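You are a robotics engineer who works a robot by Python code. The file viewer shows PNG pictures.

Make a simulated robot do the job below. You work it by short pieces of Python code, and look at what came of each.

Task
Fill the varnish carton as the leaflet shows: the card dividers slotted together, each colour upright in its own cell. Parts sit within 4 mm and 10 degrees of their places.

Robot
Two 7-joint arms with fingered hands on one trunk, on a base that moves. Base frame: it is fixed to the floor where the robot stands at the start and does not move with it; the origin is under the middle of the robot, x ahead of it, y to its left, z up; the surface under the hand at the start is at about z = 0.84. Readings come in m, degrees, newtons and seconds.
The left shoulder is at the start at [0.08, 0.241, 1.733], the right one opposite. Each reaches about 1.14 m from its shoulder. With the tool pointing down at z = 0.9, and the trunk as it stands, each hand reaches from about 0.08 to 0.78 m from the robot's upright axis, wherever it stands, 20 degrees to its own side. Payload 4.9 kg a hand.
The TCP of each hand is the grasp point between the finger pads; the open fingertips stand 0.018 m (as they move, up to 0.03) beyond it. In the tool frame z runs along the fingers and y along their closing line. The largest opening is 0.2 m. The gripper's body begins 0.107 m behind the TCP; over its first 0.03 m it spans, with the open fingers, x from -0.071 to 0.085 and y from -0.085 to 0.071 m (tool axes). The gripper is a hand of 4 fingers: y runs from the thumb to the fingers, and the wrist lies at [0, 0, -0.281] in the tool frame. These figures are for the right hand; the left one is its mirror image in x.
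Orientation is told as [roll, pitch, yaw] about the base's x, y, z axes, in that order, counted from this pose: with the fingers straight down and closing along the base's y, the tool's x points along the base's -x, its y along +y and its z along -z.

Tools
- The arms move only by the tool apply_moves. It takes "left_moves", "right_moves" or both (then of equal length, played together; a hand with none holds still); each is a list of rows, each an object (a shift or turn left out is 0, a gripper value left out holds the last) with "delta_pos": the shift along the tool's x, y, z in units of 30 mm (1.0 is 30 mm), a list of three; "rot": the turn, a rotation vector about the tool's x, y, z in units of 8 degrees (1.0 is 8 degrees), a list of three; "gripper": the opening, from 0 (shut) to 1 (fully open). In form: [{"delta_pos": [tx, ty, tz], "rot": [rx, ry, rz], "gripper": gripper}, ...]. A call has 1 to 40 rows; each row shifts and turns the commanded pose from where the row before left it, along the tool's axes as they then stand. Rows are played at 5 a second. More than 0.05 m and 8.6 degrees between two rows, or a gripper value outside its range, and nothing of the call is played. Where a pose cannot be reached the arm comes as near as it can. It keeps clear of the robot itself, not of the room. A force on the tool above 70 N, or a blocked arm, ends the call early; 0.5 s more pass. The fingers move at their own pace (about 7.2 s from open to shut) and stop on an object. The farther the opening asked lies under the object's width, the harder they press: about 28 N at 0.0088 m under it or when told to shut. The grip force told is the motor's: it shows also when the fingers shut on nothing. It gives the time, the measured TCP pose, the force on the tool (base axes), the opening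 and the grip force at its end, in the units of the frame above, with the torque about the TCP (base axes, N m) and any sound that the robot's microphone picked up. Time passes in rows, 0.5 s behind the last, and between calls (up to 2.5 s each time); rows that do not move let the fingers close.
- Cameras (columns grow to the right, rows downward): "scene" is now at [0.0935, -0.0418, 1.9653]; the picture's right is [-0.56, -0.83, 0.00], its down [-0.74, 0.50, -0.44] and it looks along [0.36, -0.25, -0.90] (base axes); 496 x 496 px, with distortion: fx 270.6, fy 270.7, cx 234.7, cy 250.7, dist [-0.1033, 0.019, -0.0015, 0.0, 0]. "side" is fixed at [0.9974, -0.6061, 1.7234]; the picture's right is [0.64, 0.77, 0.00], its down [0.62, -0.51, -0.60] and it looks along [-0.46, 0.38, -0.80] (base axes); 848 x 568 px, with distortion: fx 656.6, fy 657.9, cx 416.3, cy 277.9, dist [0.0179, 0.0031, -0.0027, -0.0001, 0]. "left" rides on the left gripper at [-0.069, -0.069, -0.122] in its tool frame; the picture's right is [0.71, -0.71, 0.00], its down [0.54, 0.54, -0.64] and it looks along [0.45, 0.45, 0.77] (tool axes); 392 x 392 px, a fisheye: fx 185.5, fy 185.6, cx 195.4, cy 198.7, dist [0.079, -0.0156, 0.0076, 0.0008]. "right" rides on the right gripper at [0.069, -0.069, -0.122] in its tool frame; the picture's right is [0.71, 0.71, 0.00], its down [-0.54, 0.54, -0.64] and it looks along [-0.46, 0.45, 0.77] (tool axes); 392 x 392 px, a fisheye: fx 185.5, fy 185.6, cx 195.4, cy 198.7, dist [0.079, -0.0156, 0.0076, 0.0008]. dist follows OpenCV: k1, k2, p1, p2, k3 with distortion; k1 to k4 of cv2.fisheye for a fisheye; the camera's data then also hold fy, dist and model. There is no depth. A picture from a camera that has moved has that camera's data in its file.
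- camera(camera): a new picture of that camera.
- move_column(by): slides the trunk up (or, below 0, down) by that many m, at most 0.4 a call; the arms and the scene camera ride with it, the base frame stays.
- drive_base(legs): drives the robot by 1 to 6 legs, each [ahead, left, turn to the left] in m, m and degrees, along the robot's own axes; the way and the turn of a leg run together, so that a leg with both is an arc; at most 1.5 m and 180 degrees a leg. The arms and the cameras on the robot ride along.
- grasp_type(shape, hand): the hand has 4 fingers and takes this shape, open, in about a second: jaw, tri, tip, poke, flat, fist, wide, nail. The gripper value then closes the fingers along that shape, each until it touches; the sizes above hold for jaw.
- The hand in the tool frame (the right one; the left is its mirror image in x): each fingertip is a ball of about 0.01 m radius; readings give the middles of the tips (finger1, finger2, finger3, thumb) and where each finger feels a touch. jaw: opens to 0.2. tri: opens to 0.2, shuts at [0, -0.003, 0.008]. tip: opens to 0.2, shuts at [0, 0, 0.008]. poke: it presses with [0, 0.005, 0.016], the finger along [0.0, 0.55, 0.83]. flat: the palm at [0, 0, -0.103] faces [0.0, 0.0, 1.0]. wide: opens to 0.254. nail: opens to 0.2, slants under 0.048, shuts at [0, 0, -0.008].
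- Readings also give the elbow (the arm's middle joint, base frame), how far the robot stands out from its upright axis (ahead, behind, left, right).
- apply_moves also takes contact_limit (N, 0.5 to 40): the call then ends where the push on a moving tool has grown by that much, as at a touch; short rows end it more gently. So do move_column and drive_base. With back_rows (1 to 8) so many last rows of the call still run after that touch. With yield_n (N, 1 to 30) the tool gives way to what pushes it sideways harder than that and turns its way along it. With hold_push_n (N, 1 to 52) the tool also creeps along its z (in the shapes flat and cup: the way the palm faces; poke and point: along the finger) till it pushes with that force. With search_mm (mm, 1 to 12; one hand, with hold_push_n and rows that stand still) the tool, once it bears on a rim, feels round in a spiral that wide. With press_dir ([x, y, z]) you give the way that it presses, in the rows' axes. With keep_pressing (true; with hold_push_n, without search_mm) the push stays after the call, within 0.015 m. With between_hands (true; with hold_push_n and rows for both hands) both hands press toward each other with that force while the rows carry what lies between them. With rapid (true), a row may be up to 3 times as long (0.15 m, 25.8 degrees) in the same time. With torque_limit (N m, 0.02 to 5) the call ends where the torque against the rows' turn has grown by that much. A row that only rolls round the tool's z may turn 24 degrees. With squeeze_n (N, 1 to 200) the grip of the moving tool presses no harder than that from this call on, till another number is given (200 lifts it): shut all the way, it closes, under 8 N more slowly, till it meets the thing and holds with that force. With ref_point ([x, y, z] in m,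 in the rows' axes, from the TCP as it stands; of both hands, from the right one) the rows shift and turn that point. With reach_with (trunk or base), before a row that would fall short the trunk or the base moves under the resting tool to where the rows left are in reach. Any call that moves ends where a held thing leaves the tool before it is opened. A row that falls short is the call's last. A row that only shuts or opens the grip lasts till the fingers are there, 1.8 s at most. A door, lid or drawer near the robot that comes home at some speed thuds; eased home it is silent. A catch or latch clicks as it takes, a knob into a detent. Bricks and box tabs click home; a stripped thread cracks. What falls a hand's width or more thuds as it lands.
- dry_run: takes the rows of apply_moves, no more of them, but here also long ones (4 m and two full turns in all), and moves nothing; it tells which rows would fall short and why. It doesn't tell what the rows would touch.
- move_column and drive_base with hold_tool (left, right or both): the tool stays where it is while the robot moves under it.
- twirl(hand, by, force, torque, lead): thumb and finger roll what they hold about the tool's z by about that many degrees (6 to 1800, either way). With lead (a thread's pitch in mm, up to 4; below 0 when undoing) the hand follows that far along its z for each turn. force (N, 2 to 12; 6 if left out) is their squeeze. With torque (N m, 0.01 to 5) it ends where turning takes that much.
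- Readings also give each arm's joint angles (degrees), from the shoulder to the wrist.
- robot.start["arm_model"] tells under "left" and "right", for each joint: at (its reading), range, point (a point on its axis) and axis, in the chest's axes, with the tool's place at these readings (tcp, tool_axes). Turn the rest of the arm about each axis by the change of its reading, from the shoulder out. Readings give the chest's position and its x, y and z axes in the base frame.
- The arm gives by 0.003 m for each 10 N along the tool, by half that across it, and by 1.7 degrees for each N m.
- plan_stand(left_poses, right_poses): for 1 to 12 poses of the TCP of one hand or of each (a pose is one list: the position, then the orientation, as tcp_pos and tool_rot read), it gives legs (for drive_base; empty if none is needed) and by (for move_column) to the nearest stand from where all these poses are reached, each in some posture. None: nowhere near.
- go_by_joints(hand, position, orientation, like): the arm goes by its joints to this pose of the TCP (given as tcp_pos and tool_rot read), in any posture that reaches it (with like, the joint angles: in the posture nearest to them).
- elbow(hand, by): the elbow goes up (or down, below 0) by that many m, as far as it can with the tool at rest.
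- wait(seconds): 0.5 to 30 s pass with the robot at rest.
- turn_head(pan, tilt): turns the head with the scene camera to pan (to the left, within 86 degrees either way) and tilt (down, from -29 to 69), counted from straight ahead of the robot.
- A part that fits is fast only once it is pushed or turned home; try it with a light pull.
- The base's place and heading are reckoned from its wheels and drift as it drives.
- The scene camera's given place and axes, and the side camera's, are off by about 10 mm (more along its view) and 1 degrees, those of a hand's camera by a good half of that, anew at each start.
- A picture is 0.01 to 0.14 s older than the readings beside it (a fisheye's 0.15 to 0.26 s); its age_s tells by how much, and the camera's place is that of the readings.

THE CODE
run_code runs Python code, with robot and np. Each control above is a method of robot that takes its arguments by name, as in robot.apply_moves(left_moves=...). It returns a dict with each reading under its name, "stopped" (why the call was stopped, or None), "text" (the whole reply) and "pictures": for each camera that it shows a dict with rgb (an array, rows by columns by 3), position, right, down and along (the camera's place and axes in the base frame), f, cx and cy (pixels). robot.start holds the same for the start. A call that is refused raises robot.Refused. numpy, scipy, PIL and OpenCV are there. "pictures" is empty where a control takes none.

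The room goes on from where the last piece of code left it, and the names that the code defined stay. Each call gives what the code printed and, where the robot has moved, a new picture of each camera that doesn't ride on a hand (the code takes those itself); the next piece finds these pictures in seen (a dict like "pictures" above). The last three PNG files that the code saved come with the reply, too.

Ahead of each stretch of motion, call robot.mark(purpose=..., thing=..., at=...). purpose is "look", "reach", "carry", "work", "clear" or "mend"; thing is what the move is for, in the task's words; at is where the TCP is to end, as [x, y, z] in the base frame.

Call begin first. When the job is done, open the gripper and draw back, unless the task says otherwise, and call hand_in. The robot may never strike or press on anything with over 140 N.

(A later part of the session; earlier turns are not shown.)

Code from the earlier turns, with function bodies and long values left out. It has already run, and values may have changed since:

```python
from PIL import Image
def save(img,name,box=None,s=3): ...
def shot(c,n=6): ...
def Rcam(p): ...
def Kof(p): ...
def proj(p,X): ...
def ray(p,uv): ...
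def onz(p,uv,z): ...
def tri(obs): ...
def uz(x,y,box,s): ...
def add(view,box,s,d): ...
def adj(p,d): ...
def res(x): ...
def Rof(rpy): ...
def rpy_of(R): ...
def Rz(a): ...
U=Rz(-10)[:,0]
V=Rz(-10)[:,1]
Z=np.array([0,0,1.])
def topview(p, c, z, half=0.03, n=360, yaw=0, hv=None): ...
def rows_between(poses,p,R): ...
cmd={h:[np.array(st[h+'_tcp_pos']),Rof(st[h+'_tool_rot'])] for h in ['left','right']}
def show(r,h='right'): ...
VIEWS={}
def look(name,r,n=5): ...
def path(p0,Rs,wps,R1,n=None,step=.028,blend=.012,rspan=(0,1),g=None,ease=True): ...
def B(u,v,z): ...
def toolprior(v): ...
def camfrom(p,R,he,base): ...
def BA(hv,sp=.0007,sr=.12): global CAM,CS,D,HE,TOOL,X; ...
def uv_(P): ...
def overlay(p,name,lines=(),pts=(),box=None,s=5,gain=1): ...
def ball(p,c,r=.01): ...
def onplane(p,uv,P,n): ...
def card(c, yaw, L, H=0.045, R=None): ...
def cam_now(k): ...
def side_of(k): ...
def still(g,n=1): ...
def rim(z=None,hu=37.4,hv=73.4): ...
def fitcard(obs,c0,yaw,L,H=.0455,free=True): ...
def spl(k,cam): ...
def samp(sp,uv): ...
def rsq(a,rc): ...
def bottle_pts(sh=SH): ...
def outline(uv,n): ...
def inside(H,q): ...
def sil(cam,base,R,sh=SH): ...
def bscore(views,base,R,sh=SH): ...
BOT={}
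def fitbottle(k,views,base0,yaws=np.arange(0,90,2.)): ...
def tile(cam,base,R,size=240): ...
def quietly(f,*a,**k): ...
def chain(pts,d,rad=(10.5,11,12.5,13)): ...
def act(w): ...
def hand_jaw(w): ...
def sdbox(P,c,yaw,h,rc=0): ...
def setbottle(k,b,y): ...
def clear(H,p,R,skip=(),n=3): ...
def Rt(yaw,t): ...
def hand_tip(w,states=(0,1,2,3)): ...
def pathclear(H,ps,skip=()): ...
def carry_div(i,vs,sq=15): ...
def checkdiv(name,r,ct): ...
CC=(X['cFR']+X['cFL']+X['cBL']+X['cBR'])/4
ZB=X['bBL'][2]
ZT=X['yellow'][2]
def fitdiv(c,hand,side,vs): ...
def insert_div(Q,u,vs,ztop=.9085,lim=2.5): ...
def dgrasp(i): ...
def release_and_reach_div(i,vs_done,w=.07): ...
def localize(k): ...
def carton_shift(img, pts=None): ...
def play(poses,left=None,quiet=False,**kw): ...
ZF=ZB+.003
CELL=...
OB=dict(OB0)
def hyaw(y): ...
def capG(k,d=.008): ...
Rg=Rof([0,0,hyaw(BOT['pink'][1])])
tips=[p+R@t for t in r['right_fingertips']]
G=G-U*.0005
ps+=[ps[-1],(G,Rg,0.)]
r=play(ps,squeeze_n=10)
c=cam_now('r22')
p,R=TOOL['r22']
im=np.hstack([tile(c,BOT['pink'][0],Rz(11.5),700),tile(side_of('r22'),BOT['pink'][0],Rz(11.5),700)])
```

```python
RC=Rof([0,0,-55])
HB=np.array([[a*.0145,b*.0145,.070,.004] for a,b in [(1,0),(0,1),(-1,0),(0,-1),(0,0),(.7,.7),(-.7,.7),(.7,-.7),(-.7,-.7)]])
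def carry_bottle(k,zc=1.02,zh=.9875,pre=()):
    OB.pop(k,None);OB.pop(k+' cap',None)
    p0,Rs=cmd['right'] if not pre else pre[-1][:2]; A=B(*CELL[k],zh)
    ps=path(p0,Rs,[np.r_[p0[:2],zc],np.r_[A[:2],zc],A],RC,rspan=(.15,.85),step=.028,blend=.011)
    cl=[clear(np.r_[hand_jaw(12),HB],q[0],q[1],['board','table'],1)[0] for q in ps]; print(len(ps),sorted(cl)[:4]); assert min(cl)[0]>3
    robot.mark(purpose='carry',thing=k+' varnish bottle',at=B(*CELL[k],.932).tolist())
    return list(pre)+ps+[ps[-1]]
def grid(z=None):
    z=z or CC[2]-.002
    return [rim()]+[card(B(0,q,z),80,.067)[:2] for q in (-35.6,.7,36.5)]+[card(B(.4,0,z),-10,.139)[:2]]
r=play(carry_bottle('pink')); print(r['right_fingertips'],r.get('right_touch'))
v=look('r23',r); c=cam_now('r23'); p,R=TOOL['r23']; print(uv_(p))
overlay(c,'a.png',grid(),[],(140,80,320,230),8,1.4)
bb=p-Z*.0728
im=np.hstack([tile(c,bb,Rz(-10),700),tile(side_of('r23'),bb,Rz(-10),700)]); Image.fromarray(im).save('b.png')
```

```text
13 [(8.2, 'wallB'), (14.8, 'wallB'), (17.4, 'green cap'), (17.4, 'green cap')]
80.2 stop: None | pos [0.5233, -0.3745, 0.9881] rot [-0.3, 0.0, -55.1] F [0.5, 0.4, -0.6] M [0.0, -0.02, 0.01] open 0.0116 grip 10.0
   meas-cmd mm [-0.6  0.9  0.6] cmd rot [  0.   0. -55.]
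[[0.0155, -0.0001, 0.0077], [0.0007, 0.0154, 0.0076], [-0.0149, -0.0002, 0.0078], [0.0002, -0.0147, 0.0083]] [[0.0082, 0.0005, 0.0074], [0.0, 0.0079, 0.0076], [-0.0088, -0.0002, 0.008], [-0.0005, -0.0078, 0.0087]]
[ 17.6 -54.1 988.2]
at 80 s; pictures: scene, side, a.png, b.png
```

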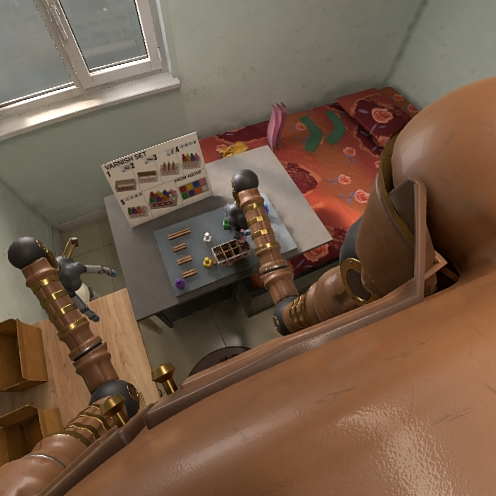

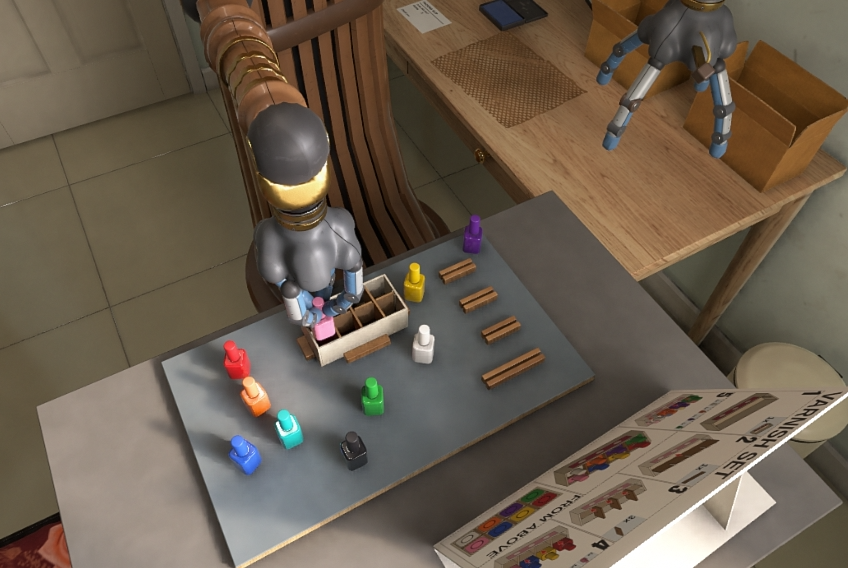

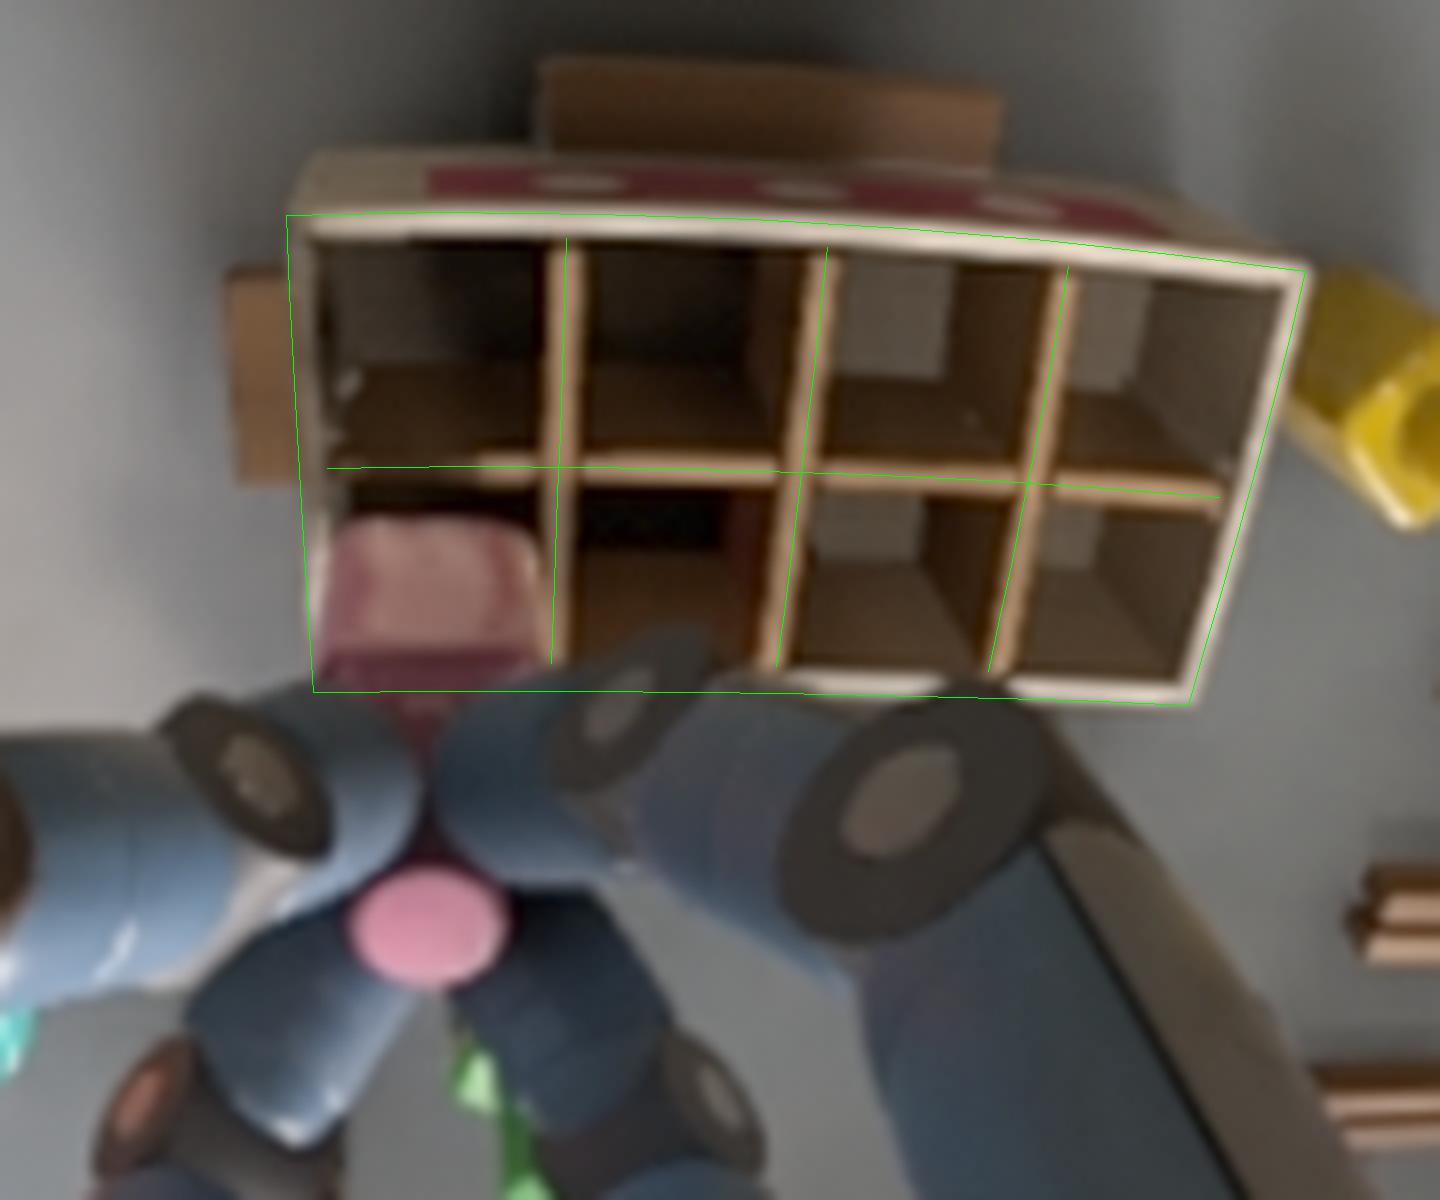

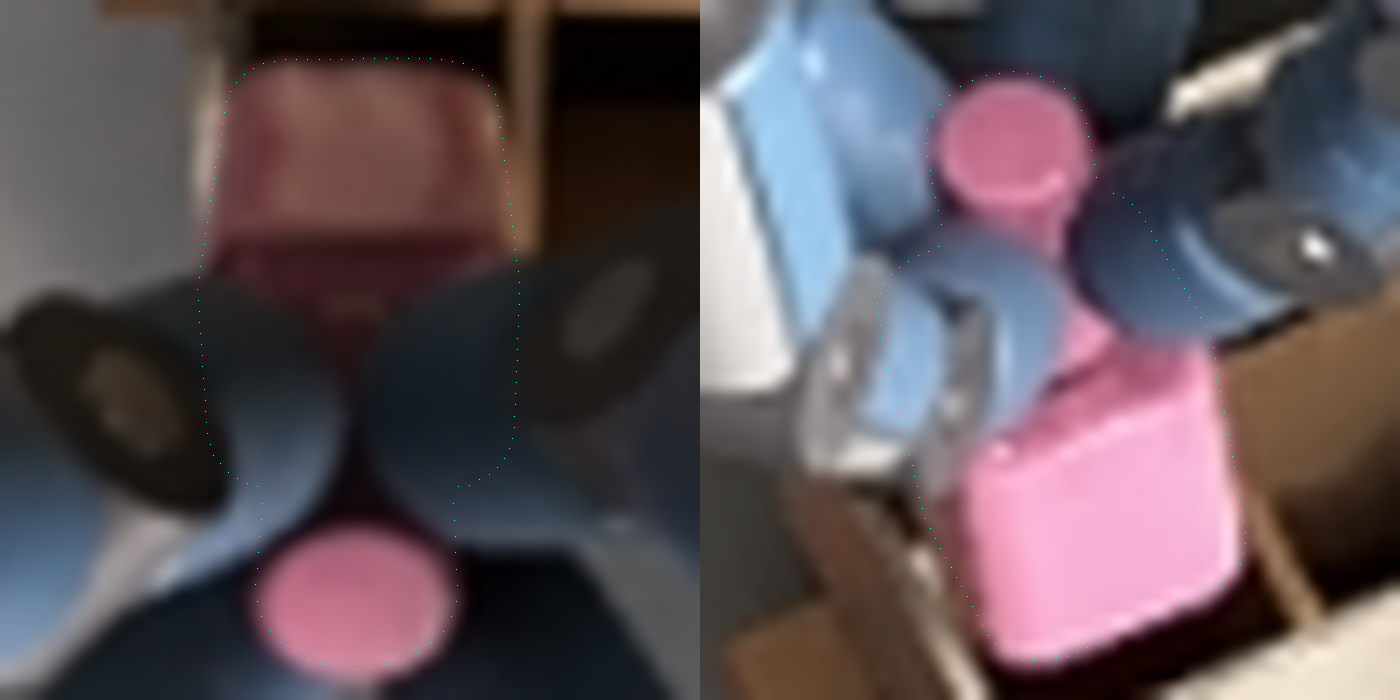

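```python
def lower(k,du=0,dv=0,dyaw=0,z=.931,lim=4):
    p0,Rs=cmd['right']; p1=p0+(U*du+V*dv)/1e3; R1=Rz(dyaw)@Rs; dep=p0[2]-z
    ds=[d for d in [.002,.005,.008,.011,.015,.020,.025,.030,.035,.040,.045,.05,.054] if d<dep-.001]+[dep]
    robot.mark(purpose='carry',thing=k+' varnish bottle',at=(p1-Z*dep).tolist())
    r=play([(p1-Z*d,R1,None) for d in ds],contact_limit=lim); print(r['right_fingertips']); return r
r=lower('pink',0,.2)
v=look('r24',r); c=cam_now('r24'); p,R=TOOL['r24']; print(uv_(p))
overlay(c,'a.png',[],[],(110,90,340,280),5,1.4)
overlay(side_of('r24'),'b.png',[],[B(*CELL['pink'],ZT+.003)],(270,260,415,380),7,1.2)
```

```text
83.4 stop: None | pos [0.524, -0.3757, 0.9323] rot [-0.4, 0.0, -55.1] F [0.2, 0.6, 0.2] M [-0.01, -0.01, 0.01] open 0.0121 grip 9.5
   meas-cmd mm [ 0.  -0.5  1.3] cmd rot [  0.   0. -55.]
[[0.0155, -0.0001, 0.0077], [0.0007, 0.0154, 0.0076], [-0.0149, -0.0002, 0.0078], [0.0002, -0.0147, 0.0083]]
[ 18.6 -55.1 932.2]
at 83 s; pictures: scene, side, a.png, b.png
```

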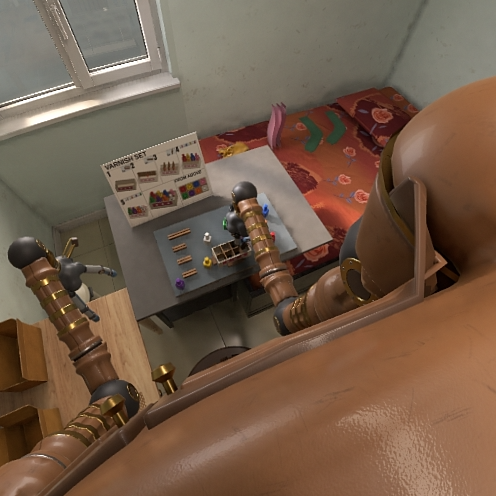

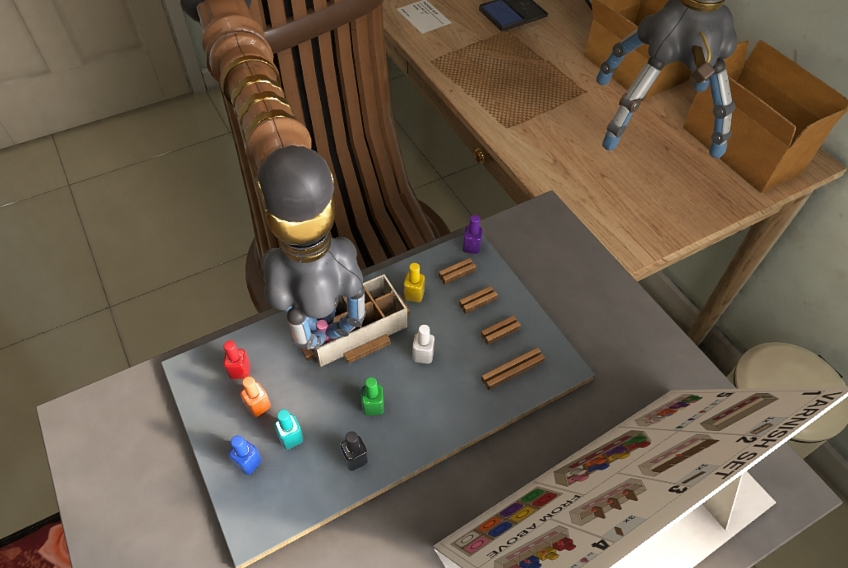

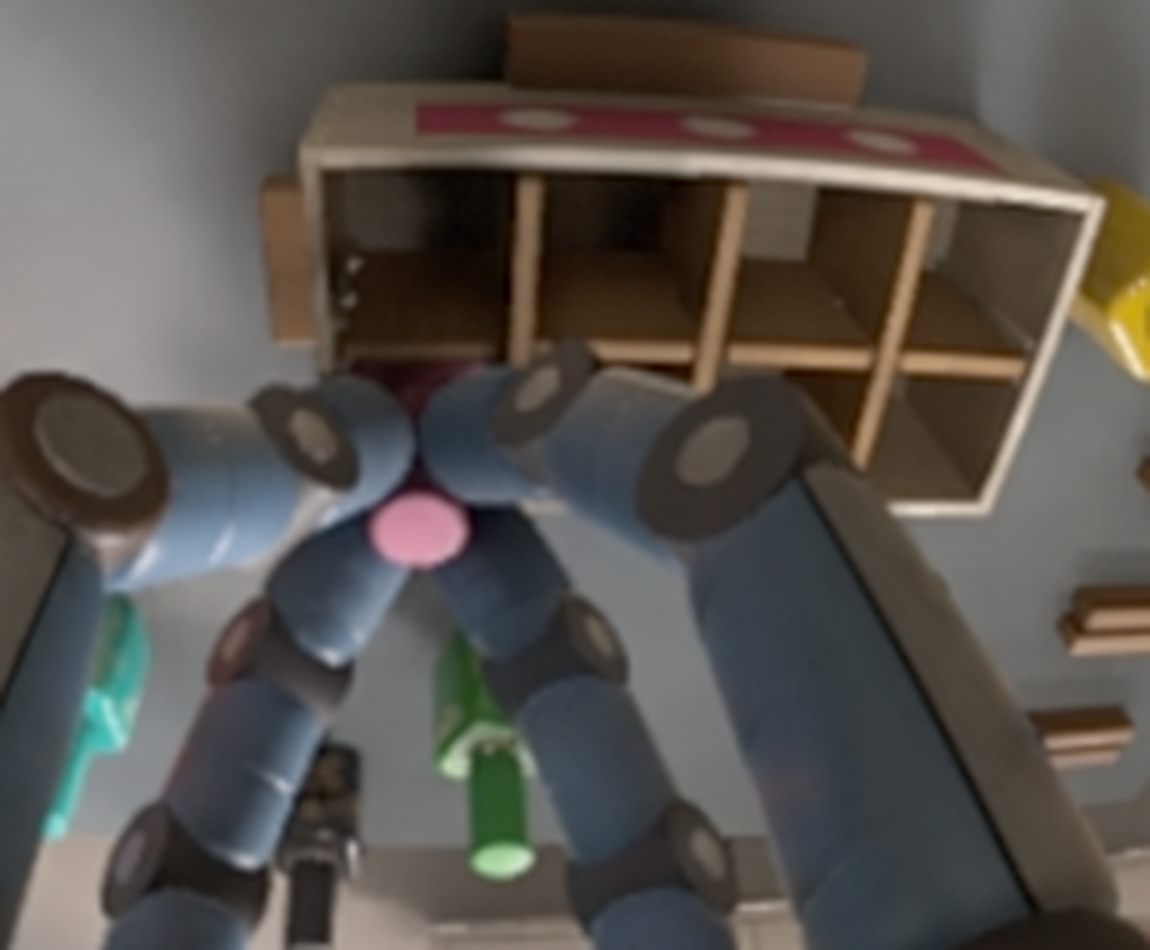

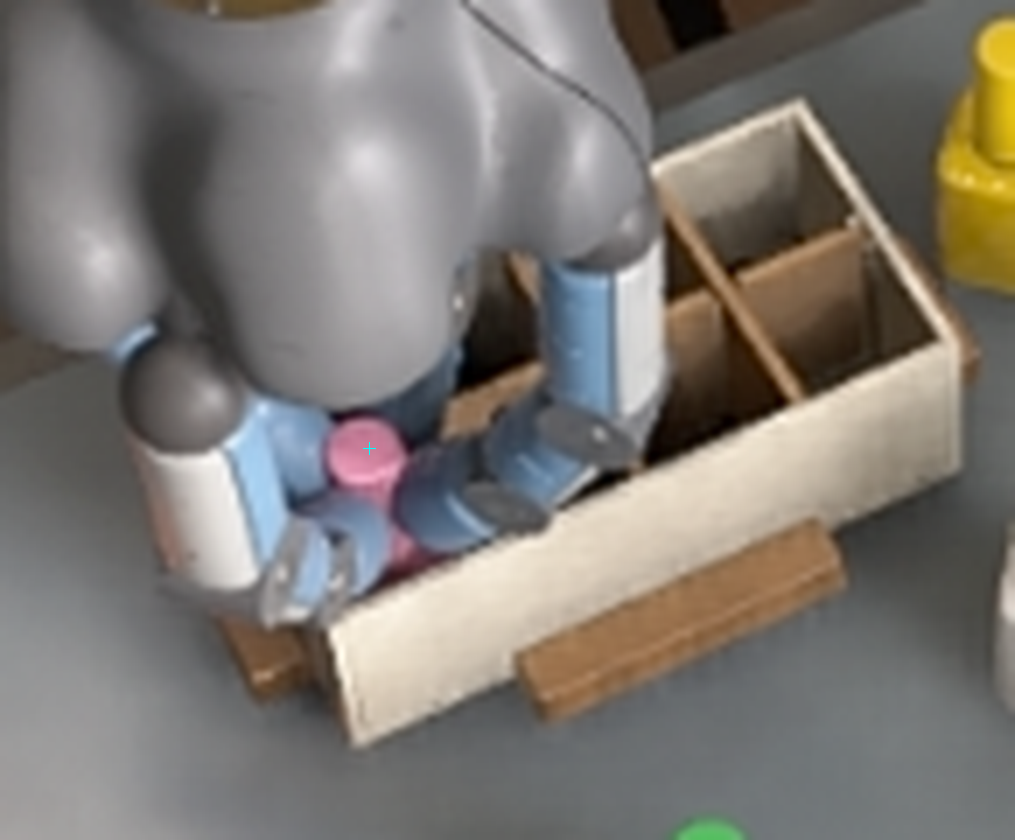

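```python
NV=[24]
def newlook(r):
    NV[0]+=1; k=f'r{NV[0]}'; look(k,r); cam_now(k); return k
def release_reach(done,k,w=.12,hover=.03):
    robot.mark(purpose='clear',thing=done+' varnish bottle',at=(cmd['right'][0]+Z*.04).tolist())
    print('release clearance',clear(hand_jaw(w*200),*cmd['right']))
    r=play(still(w,1),quiet=True); print(r['right_opening'],r['right_fingertips'],r.get('right_touch'))
    setbottle(done,B(*CELL[done],ZF),-10)
    G=capG(k); Rg=Rof([0,0,hyaw(BOT[k][1])]); p0=cmd['right'][0]; L=np.linalg.norm((G-p0)[:2])+.06
    ps=[(p0+Z*d,cmd['right'][1],None) for d in (.005,.016)]
    ps+=path(ps[-1][0],cmd['right'][1],[np.r_[p0[:2],.972],np.r_[G[:2],.972],G+Z*hover],Rg,rspan=(.02/L,.92),blend=.008,g=.155)
    ps+=[ps[-1]]
    cl=[clear(hand_jaw(31),q[0],q[1],n=1)[0] for q in ps[2:]]; print(len(ps),sorted(cl)[:3]); assert min(cl)[0]>3
    robot.mark(purpose='reach',thing=k+' varnish bottle',at=G.tolist())
    r=play(ps); print(r['right_fingertips']); n=newlook(r); c=CAM[n]; print('tcp',uv_(TOOL[n][0]))
    b,y,x=fitbottle(k,[(n,c)],BOT[k][0]); print(n,k,uv_(b),y,x.round(2),'carton',carton_shift(VIEWS[n]['side']['rgb']).round(2))
    tv=topview(c,b,ZB+.0405,.028,700,BOT[k][1]); tv=np.clip(255*(tv/255.)**.7,0,255).astype(np.uint8)
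    for a in (168,532): tv[a,::4]=tv[::4,a]=(0,255,255)
    Image.fromarray(np.hstack([tile(c,BOT[k][0],Rz(BOT[k][1]),700),tv])).save('a.png')
    overlay(side_of(n),'b.png',[],[B(*CELL[q],ZT+.003) for q in CELL],(280,255,425,375),8,1.2)
    return r
r=release_reach('pink','blue')
```

```text
release clearance [(7.1, 'wallB'), (7.2, 'wallR'), (9.0, 'X-35')]
0.0226 [[0.0208, -0.0001, 0.0083], [-0.0004, 0.022, 0.0088], [-0.0221, 0.0005, 0.008], [-0.0002, -0.0207, 0.0079]] None
13 [(13.0, 'pink cap'), (17.3, 'blue cap'), (17.3, 'blue cap')]
87.4 stop: None | pos [0.6014, -0.5581, 0.9605] rot [-0.1, 0.0, -28.7] F [0.2, 0.7, 0.1] M [0.02, 0.02, 0.03] open 0.0302 grip 0.0
   meas-cmd mm [ 0.9 -0.4  2.1] cmd rot [  0.    0.  -28.7]
[[0.0248, 0.0002, 0.0099], [0.0005, 0.0251, 0.0075], [-0.0245, -0.0001, 0.0081], [-0.0006, -0.0247, 0.0081]]
tcp [ 126.2 -220.6  959.3]
r25 blue [ 125.3 -220.2  855.6] 19.29990637997263 [ 0.21 -0.34 -0.9 ] carton [-0.48 -0.24 -0.01]
at 87 s; pictures: scene, side, a.png, b.png
```

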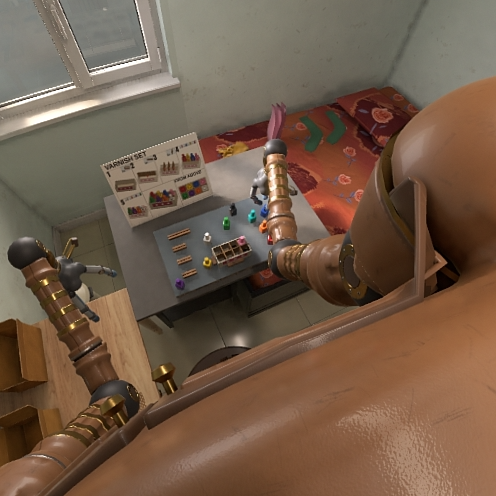

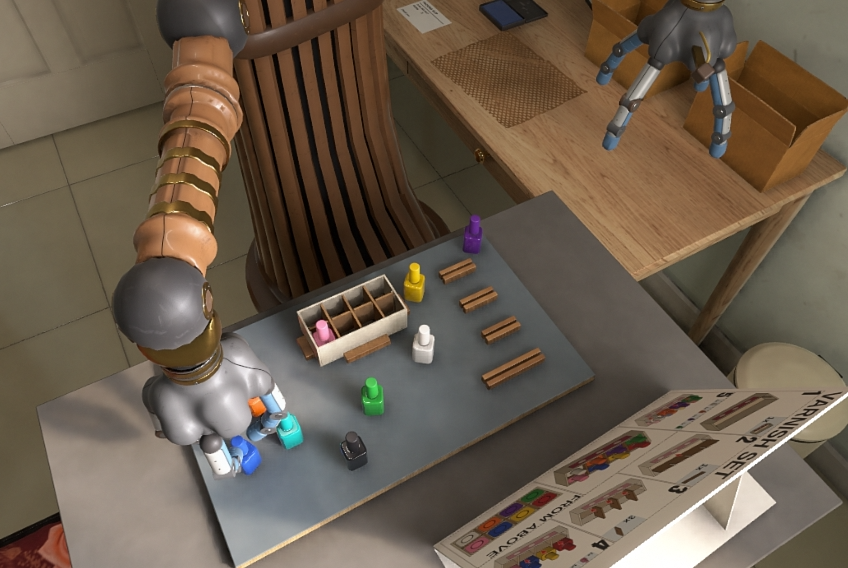

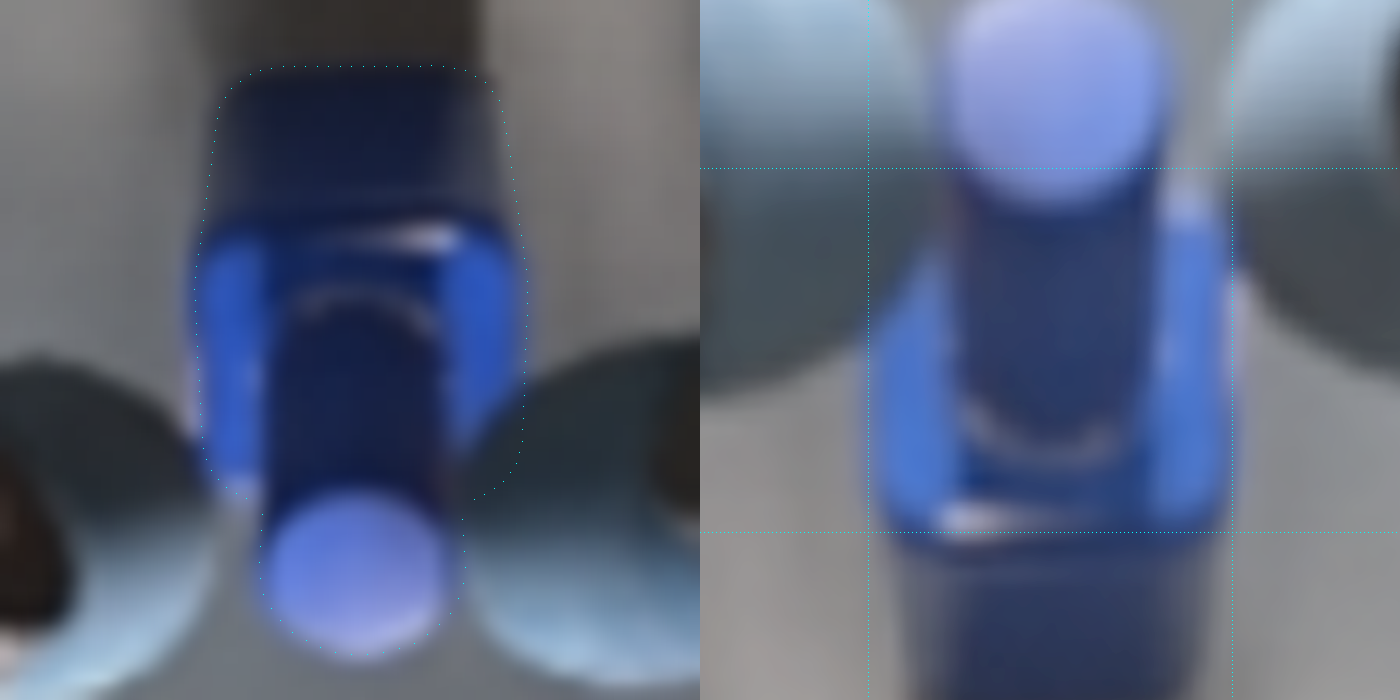

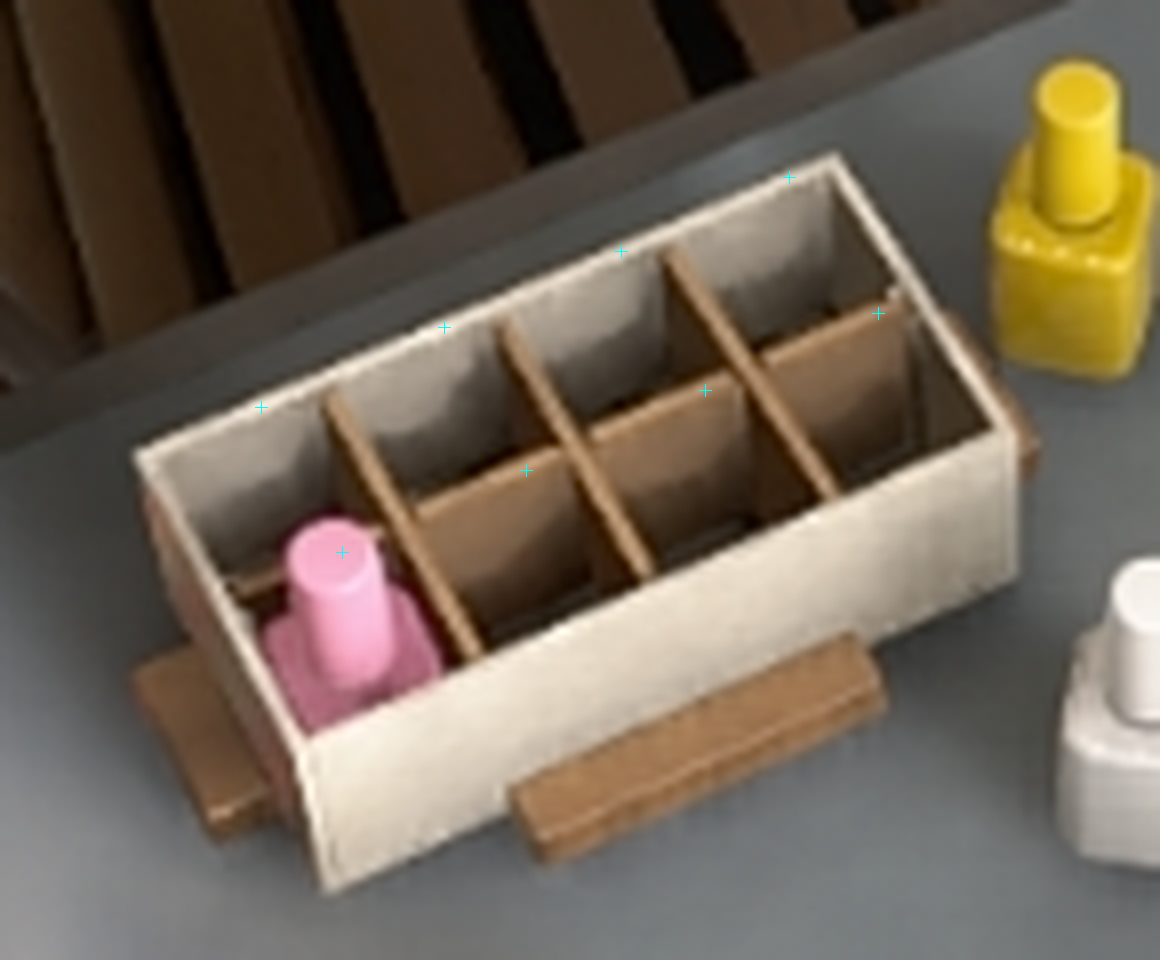

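```python
def ridge(k,cam,P,N,span=.004):
    ds=np.linspace(-span,span,33); G=P[:,None]+N*ds[None,:,None]; sp=spl(k,cam)
    f=lambda G:samp(sp,proj(cam,G).reshape(-1,2))[:,0].reshape(len(P),-1).mean(0)
    s=np.minimum(f(G)-f(G+N*.0025),99)+f(G)-f(G-N*.0025)
    return round(float(ds[np.argmax(s)]*1e3),1)
def pick_carry(k,yaw=None):
    if yaw is not None: BOT[k]=(BOT[k][0],yaw)
    G=capG(k)-U*.0004+V*.0003; Rg=Rof([0,0,hyaw(BOT[k][1])])
    robot.mark(purpose='reach',thing=k+' varnish bottle',at=G.tolist())
    ps=path(*cmd['right'],[G],Rg,n=4); ps+=[ps[-1],(G,Rg,0.)]
    r=play(ps,squeeze_n=10); t=r.get('right_touch'); print(t)
    assert t and all(a is not None for a in t) and r['right_opening']>.009
    r=play(carry_bottle(k)); print(r['right_fingertips'])
    n=newlook(r); c=CAM[n]; p,R=TOOL[n]; cs=side_of(n); bb=p-Z*.072
    b,y,x=fitbottle(k,[(n,c),(n+'s',cs)],bb,np.array([-10.]))
    print(n,'tcp',uv_(p),'bottle',uv_(b),round(y,1),'cell',CELL[k],'carton',carton_shift(cs['rgb']).round(2))
    overlay(c,'a.png',grid(),[],(90,80,300,230),7,1.4)
    bb=B(*CELL[k],bb[2])
    Image.fromarray(np.hstack([tile(c,bb,Rz(-10),700),tile(cs,bb,Rz(-10),700)])).save('b.png')
    return r
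CELL.update(blue=(17.7,-17.3),yellow=(17.7,18.5),red=(17.7,54.),white=(-18,-53.2),orange=(-18,-17.2),purple=(-18,18.6),green=(-18,54.))
r=pick_carry('blue',18)
```

```text
90.7 stop: None | pos [0.6014, -0.5589, 0.9288] rot [-0.1, 0.0, -26.9] F [-0.8, -0.8, -0.6] M [0.01, 0.0, 0.03] open 0.0135 grip 9.7
   meas-cmd mm [ 1.2 -1.6  0.4] cmd rot [  0.   0. -27.]
[[0.0074, -0.0001, 0.008], [-0.0009, 0.0082, 0.0082], [-0.0086, -0.0005, 0.0069], [-0.0003, -0.0075, 0.0073]]
15 [(8.3, 'wallB'), (9.7, 'pink cap'), (10.9, 'pink cap'), (14.3, 'pink cap')]
94.2 stop: None | pos [0.5301, -0.3394, 0.989] rot [-0.1, -0.4, -55.1] F [-1.1, 0.3, -0.6] M [0.01, -0.01, 0.02] open 0.0132 grip 10.1
   meas-cmd mm [0.2 0.2 1.5] cmd rot [  0.   0. -55.]
[[0.014, 0.0, 0.0082], [0.0006, 0.015, 0.008], [-0.0161, -0.0004, 0.0073], [-0.0002, -0.0156, 0.0081]]
r26 tcp [ 18.1 -18.8 989. ] bottle [ 19.7 -19.  917. ] -11.2 cell (17.7, -17.3) carton [-0.36 -0.25  0.  ]
at 94 s; pictures: scene, side, a.png, b.png
```

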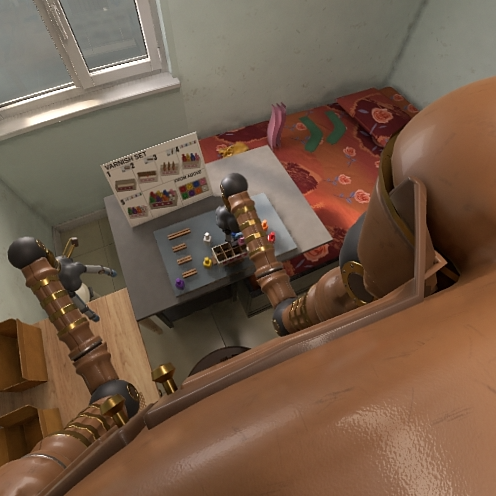

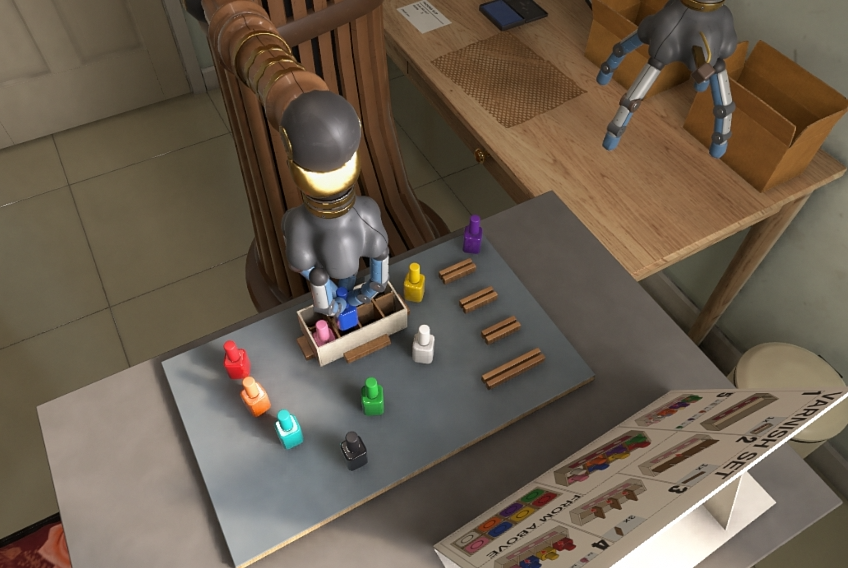

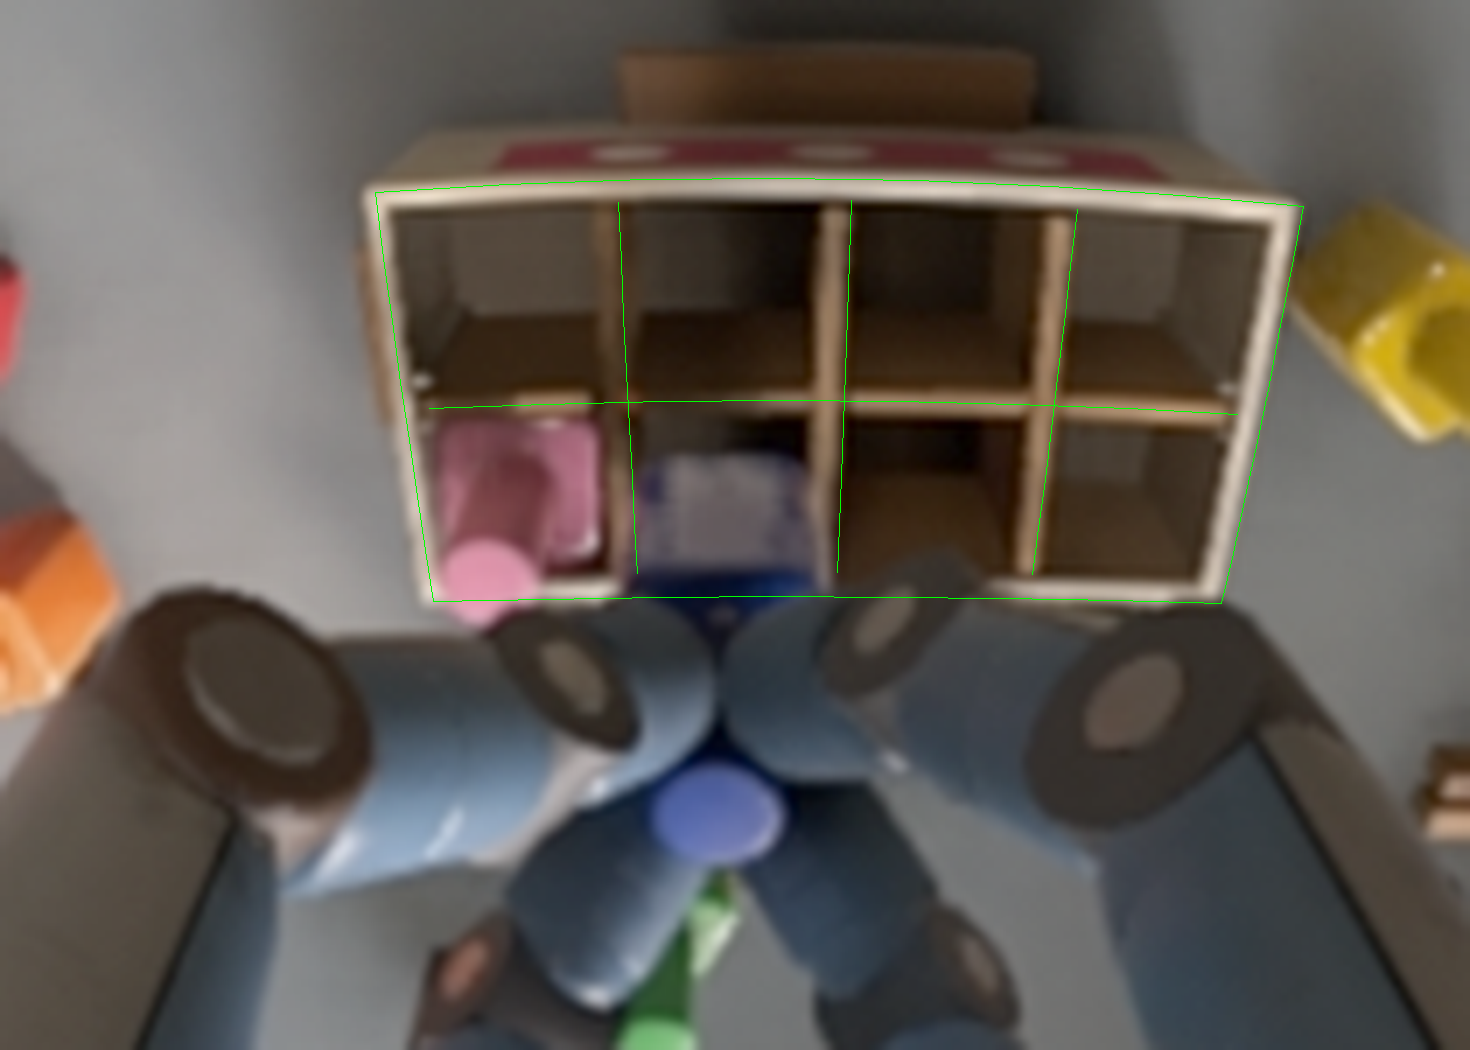

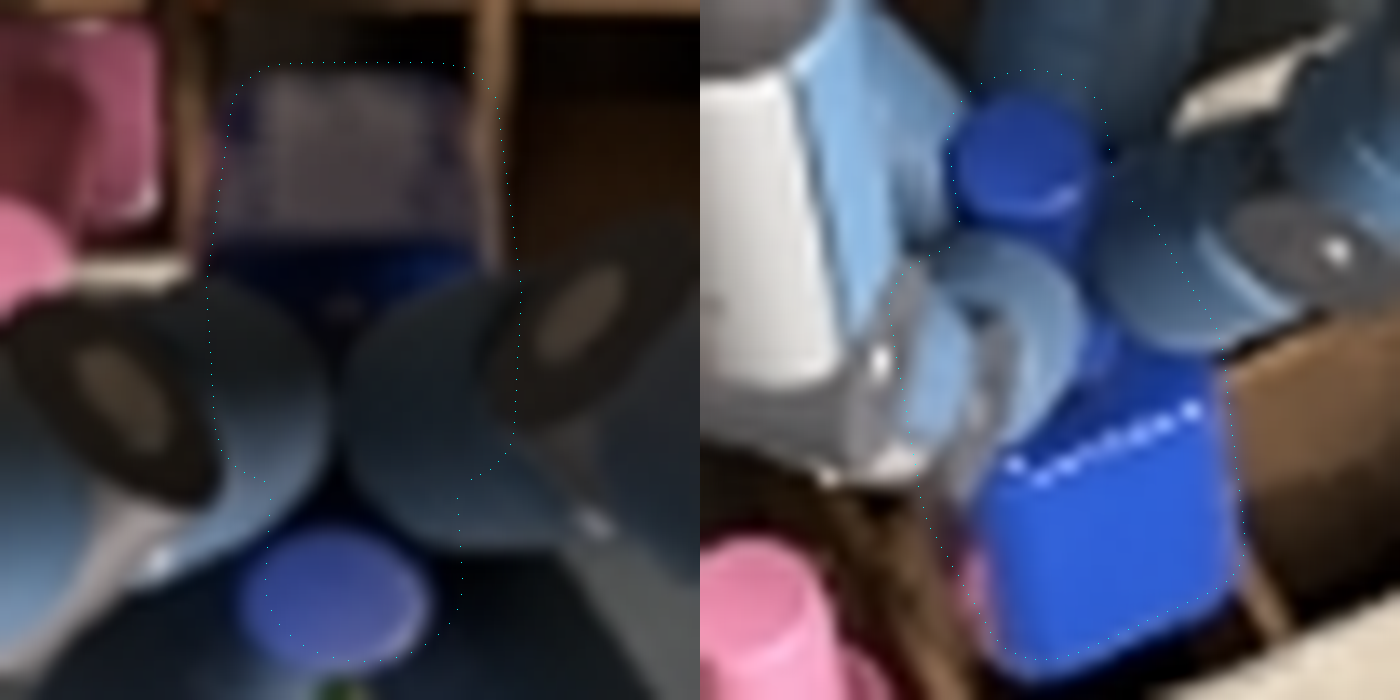

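```python
r=lower('blue',-1.4,0)
if not r['stopped']:
    n=newlook(r); print('yellow check',fitbottle('yellow',[(n+'s',side_of(n))],BOT['yellow'][0])[1:])
    r=release_reach('blue','yellow',w=.11)
```

```text
97.3 stop: None | pos [0.5307, -0.3404, 0.9326] rot [-0.1, -0.4, -55.1] F [0.0, 0.0, -1.3] M [-0.01, 0.0, -0.01] open 0.0132 grip 10.3
   meas-cmd mm [ 2.1 -1.1  1.6] cmd rot [  0.   0. -55.]
[[0.014, 0.0, 0.0082], [0.0006, 0.015, 0.008], [-0.0161, -0.0004, 0.0073], [-0.0002, -0.0156, 0.0081]]
yellow check (np.float64(36.873300920699585), array([ 0.04695549, -0.02265286,  0.29110031]))
release clearance [(5.6, 'pink cap'), (7.4, 'wallB'), (9.0, 'X-35')]
0.0224 [[0.02, 0.0004, 0.0077], [-0.0001, 0.0194, 0.0081], [-0.0207, 0.0002, 0.0084], [-0.0003, -0.0212, 0.0079]] None
11 [(13.6, 'blue cap'), (17.3, 'yellow cap'), (17.3, 'yellow cap')]
101.4 stop: None | pos [0.5246, -0.2083, 0.9577] rot [0.1, -0.5, -97.0] F [-0.3, 0.5, -0.5] M [0.01, 0.05, -0.01] open 0.0311 grip 0.0
   meas-cmd mm [ 0.6 -1.4 -0.7] cmd rot [  0.    0.  -96.7]
[[0.0251, 0.0, 0.0086], [0.0005, 0.0251, 0.0079], [-0.0247, -0.0002, 0.0076], [-0.0001, -0.0254, 0.0084]]
tcp [ -9.7 110.6 957.5]
r28 yellow [-12.3 113.4 855.6] 40.120497340749964 [-0.91  1.24  0.71] carton [-0.46 -0.26 -0.03]
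at 101 s; pictures: scene, side, a.png, b.png
```

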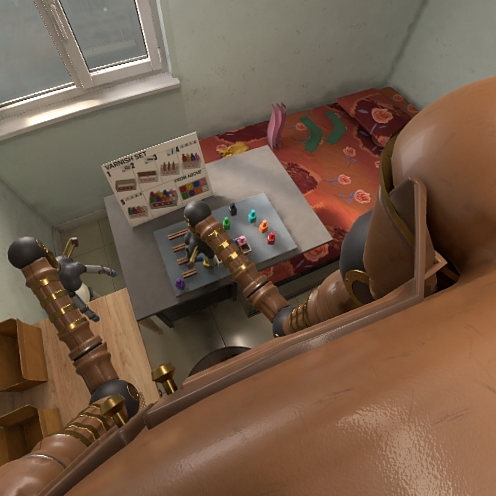

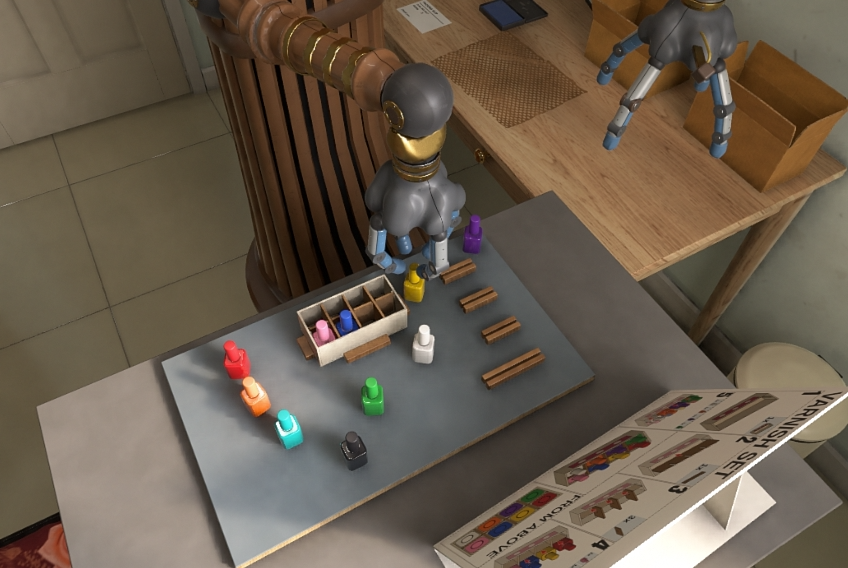

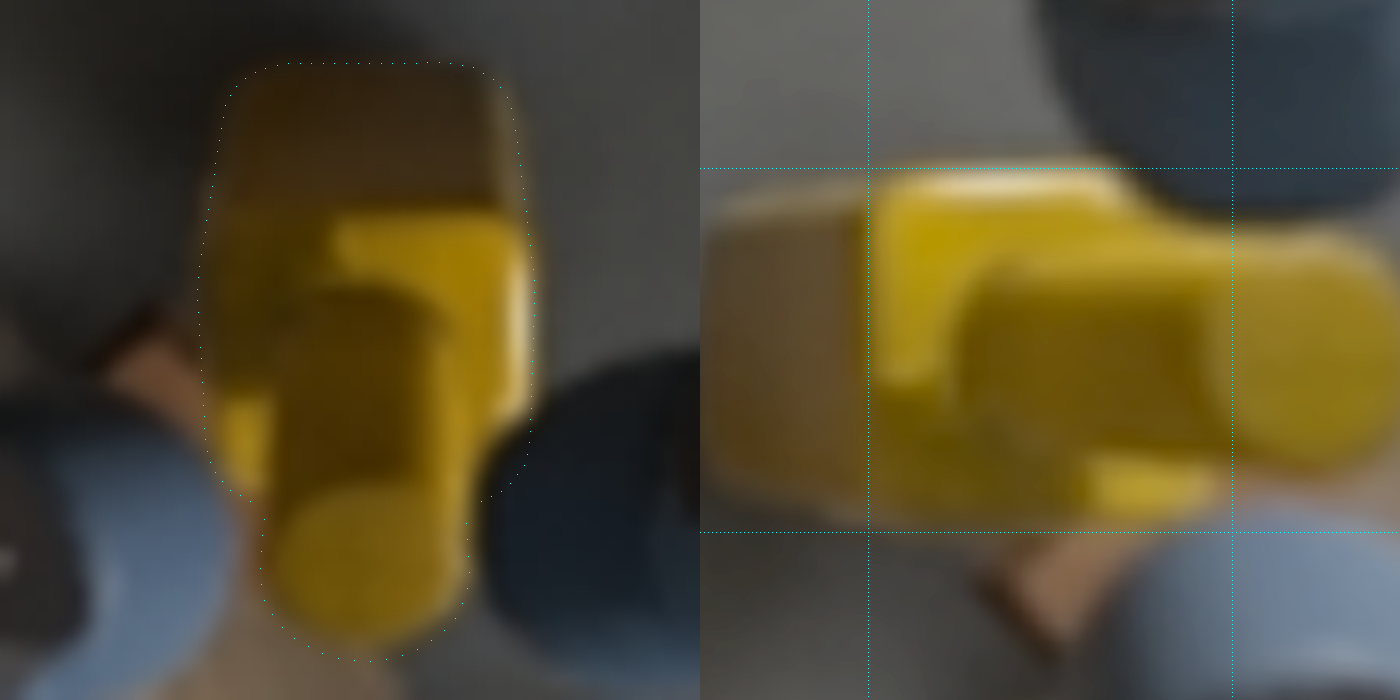

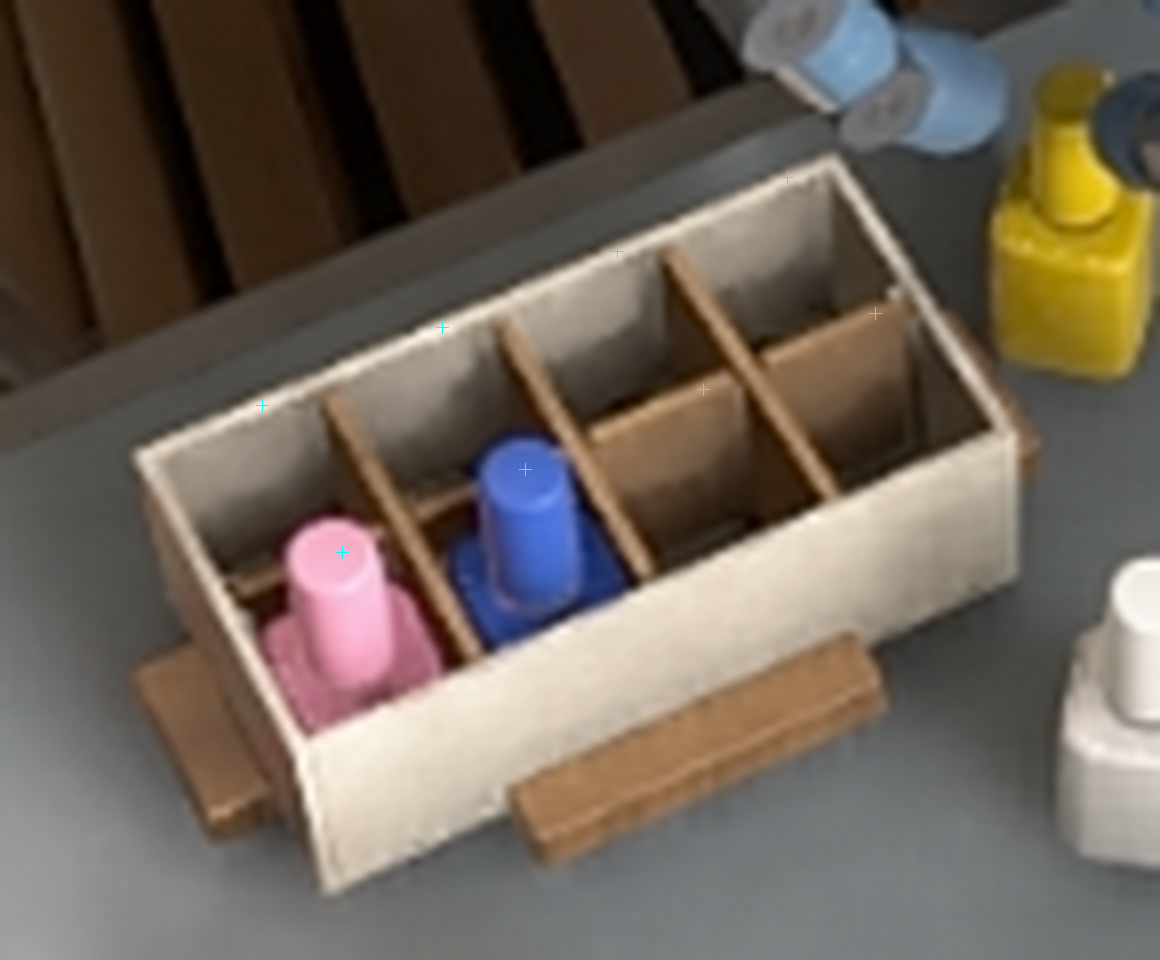

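```python
cmd['right'][0]=cmd['right'][0]+U*.0008-V*.001+Z*.0005
CELL.update(yellow=(17.5,18.),red=(17.5,53.5))
r=pick_carry('yellow',38.5)
```

```text
104.1 stop: None | pos [0.5237, -0.2072, 0.9284] rot [0.1, -0.5, -96.7] F [0.8, 0.1, 0.4] M [0.01, -0.02, -0.01] open 0.0129 grip 9.9
   meas-cmd mm [ 0.  -0.7  0. ] cmd rot [  0.    0.  -96.5]
[[0.0075, -0.0004, 0.0081], [-0.0002, 0.0073, 0.0078], [-0.0082, -0.0007, 0.0078], [-0.0008, -0.0092, 0.0071]]
10 [(8.3, 'wallB'), (8.8, 'blue cap'), (20.5, 'blue cap'), (20.8, 'wallL')]
106.6 stop: None | pos [0.5352, -0.3057, 0.9894] rot [0.0, -0.2, -55.1] F [0.1, 0.0, 0.0] M [-0.04, -0.01, -0.02] open 0.0129 grip 9.7
   meas-cmd mm [-0.7 -0.9  1.9] cmd rot [  0.   0. -55.]
[[0.0144, -0.0008, 0.008], [0.0, 0.0142, 0.0083], [-0.0152, -0.0005, 0.0077], [-0.0006, -0.0159, 0.0078]]
r29 tcp [ 17.4  16.8 989. ] bottle [ 16.8  15.8 917. ] -8.1 cell (17.5, 18.0) carton [-0.46 -0.35  0.07]
at 107 s; pictures: scene, side, a.png, b.png
```

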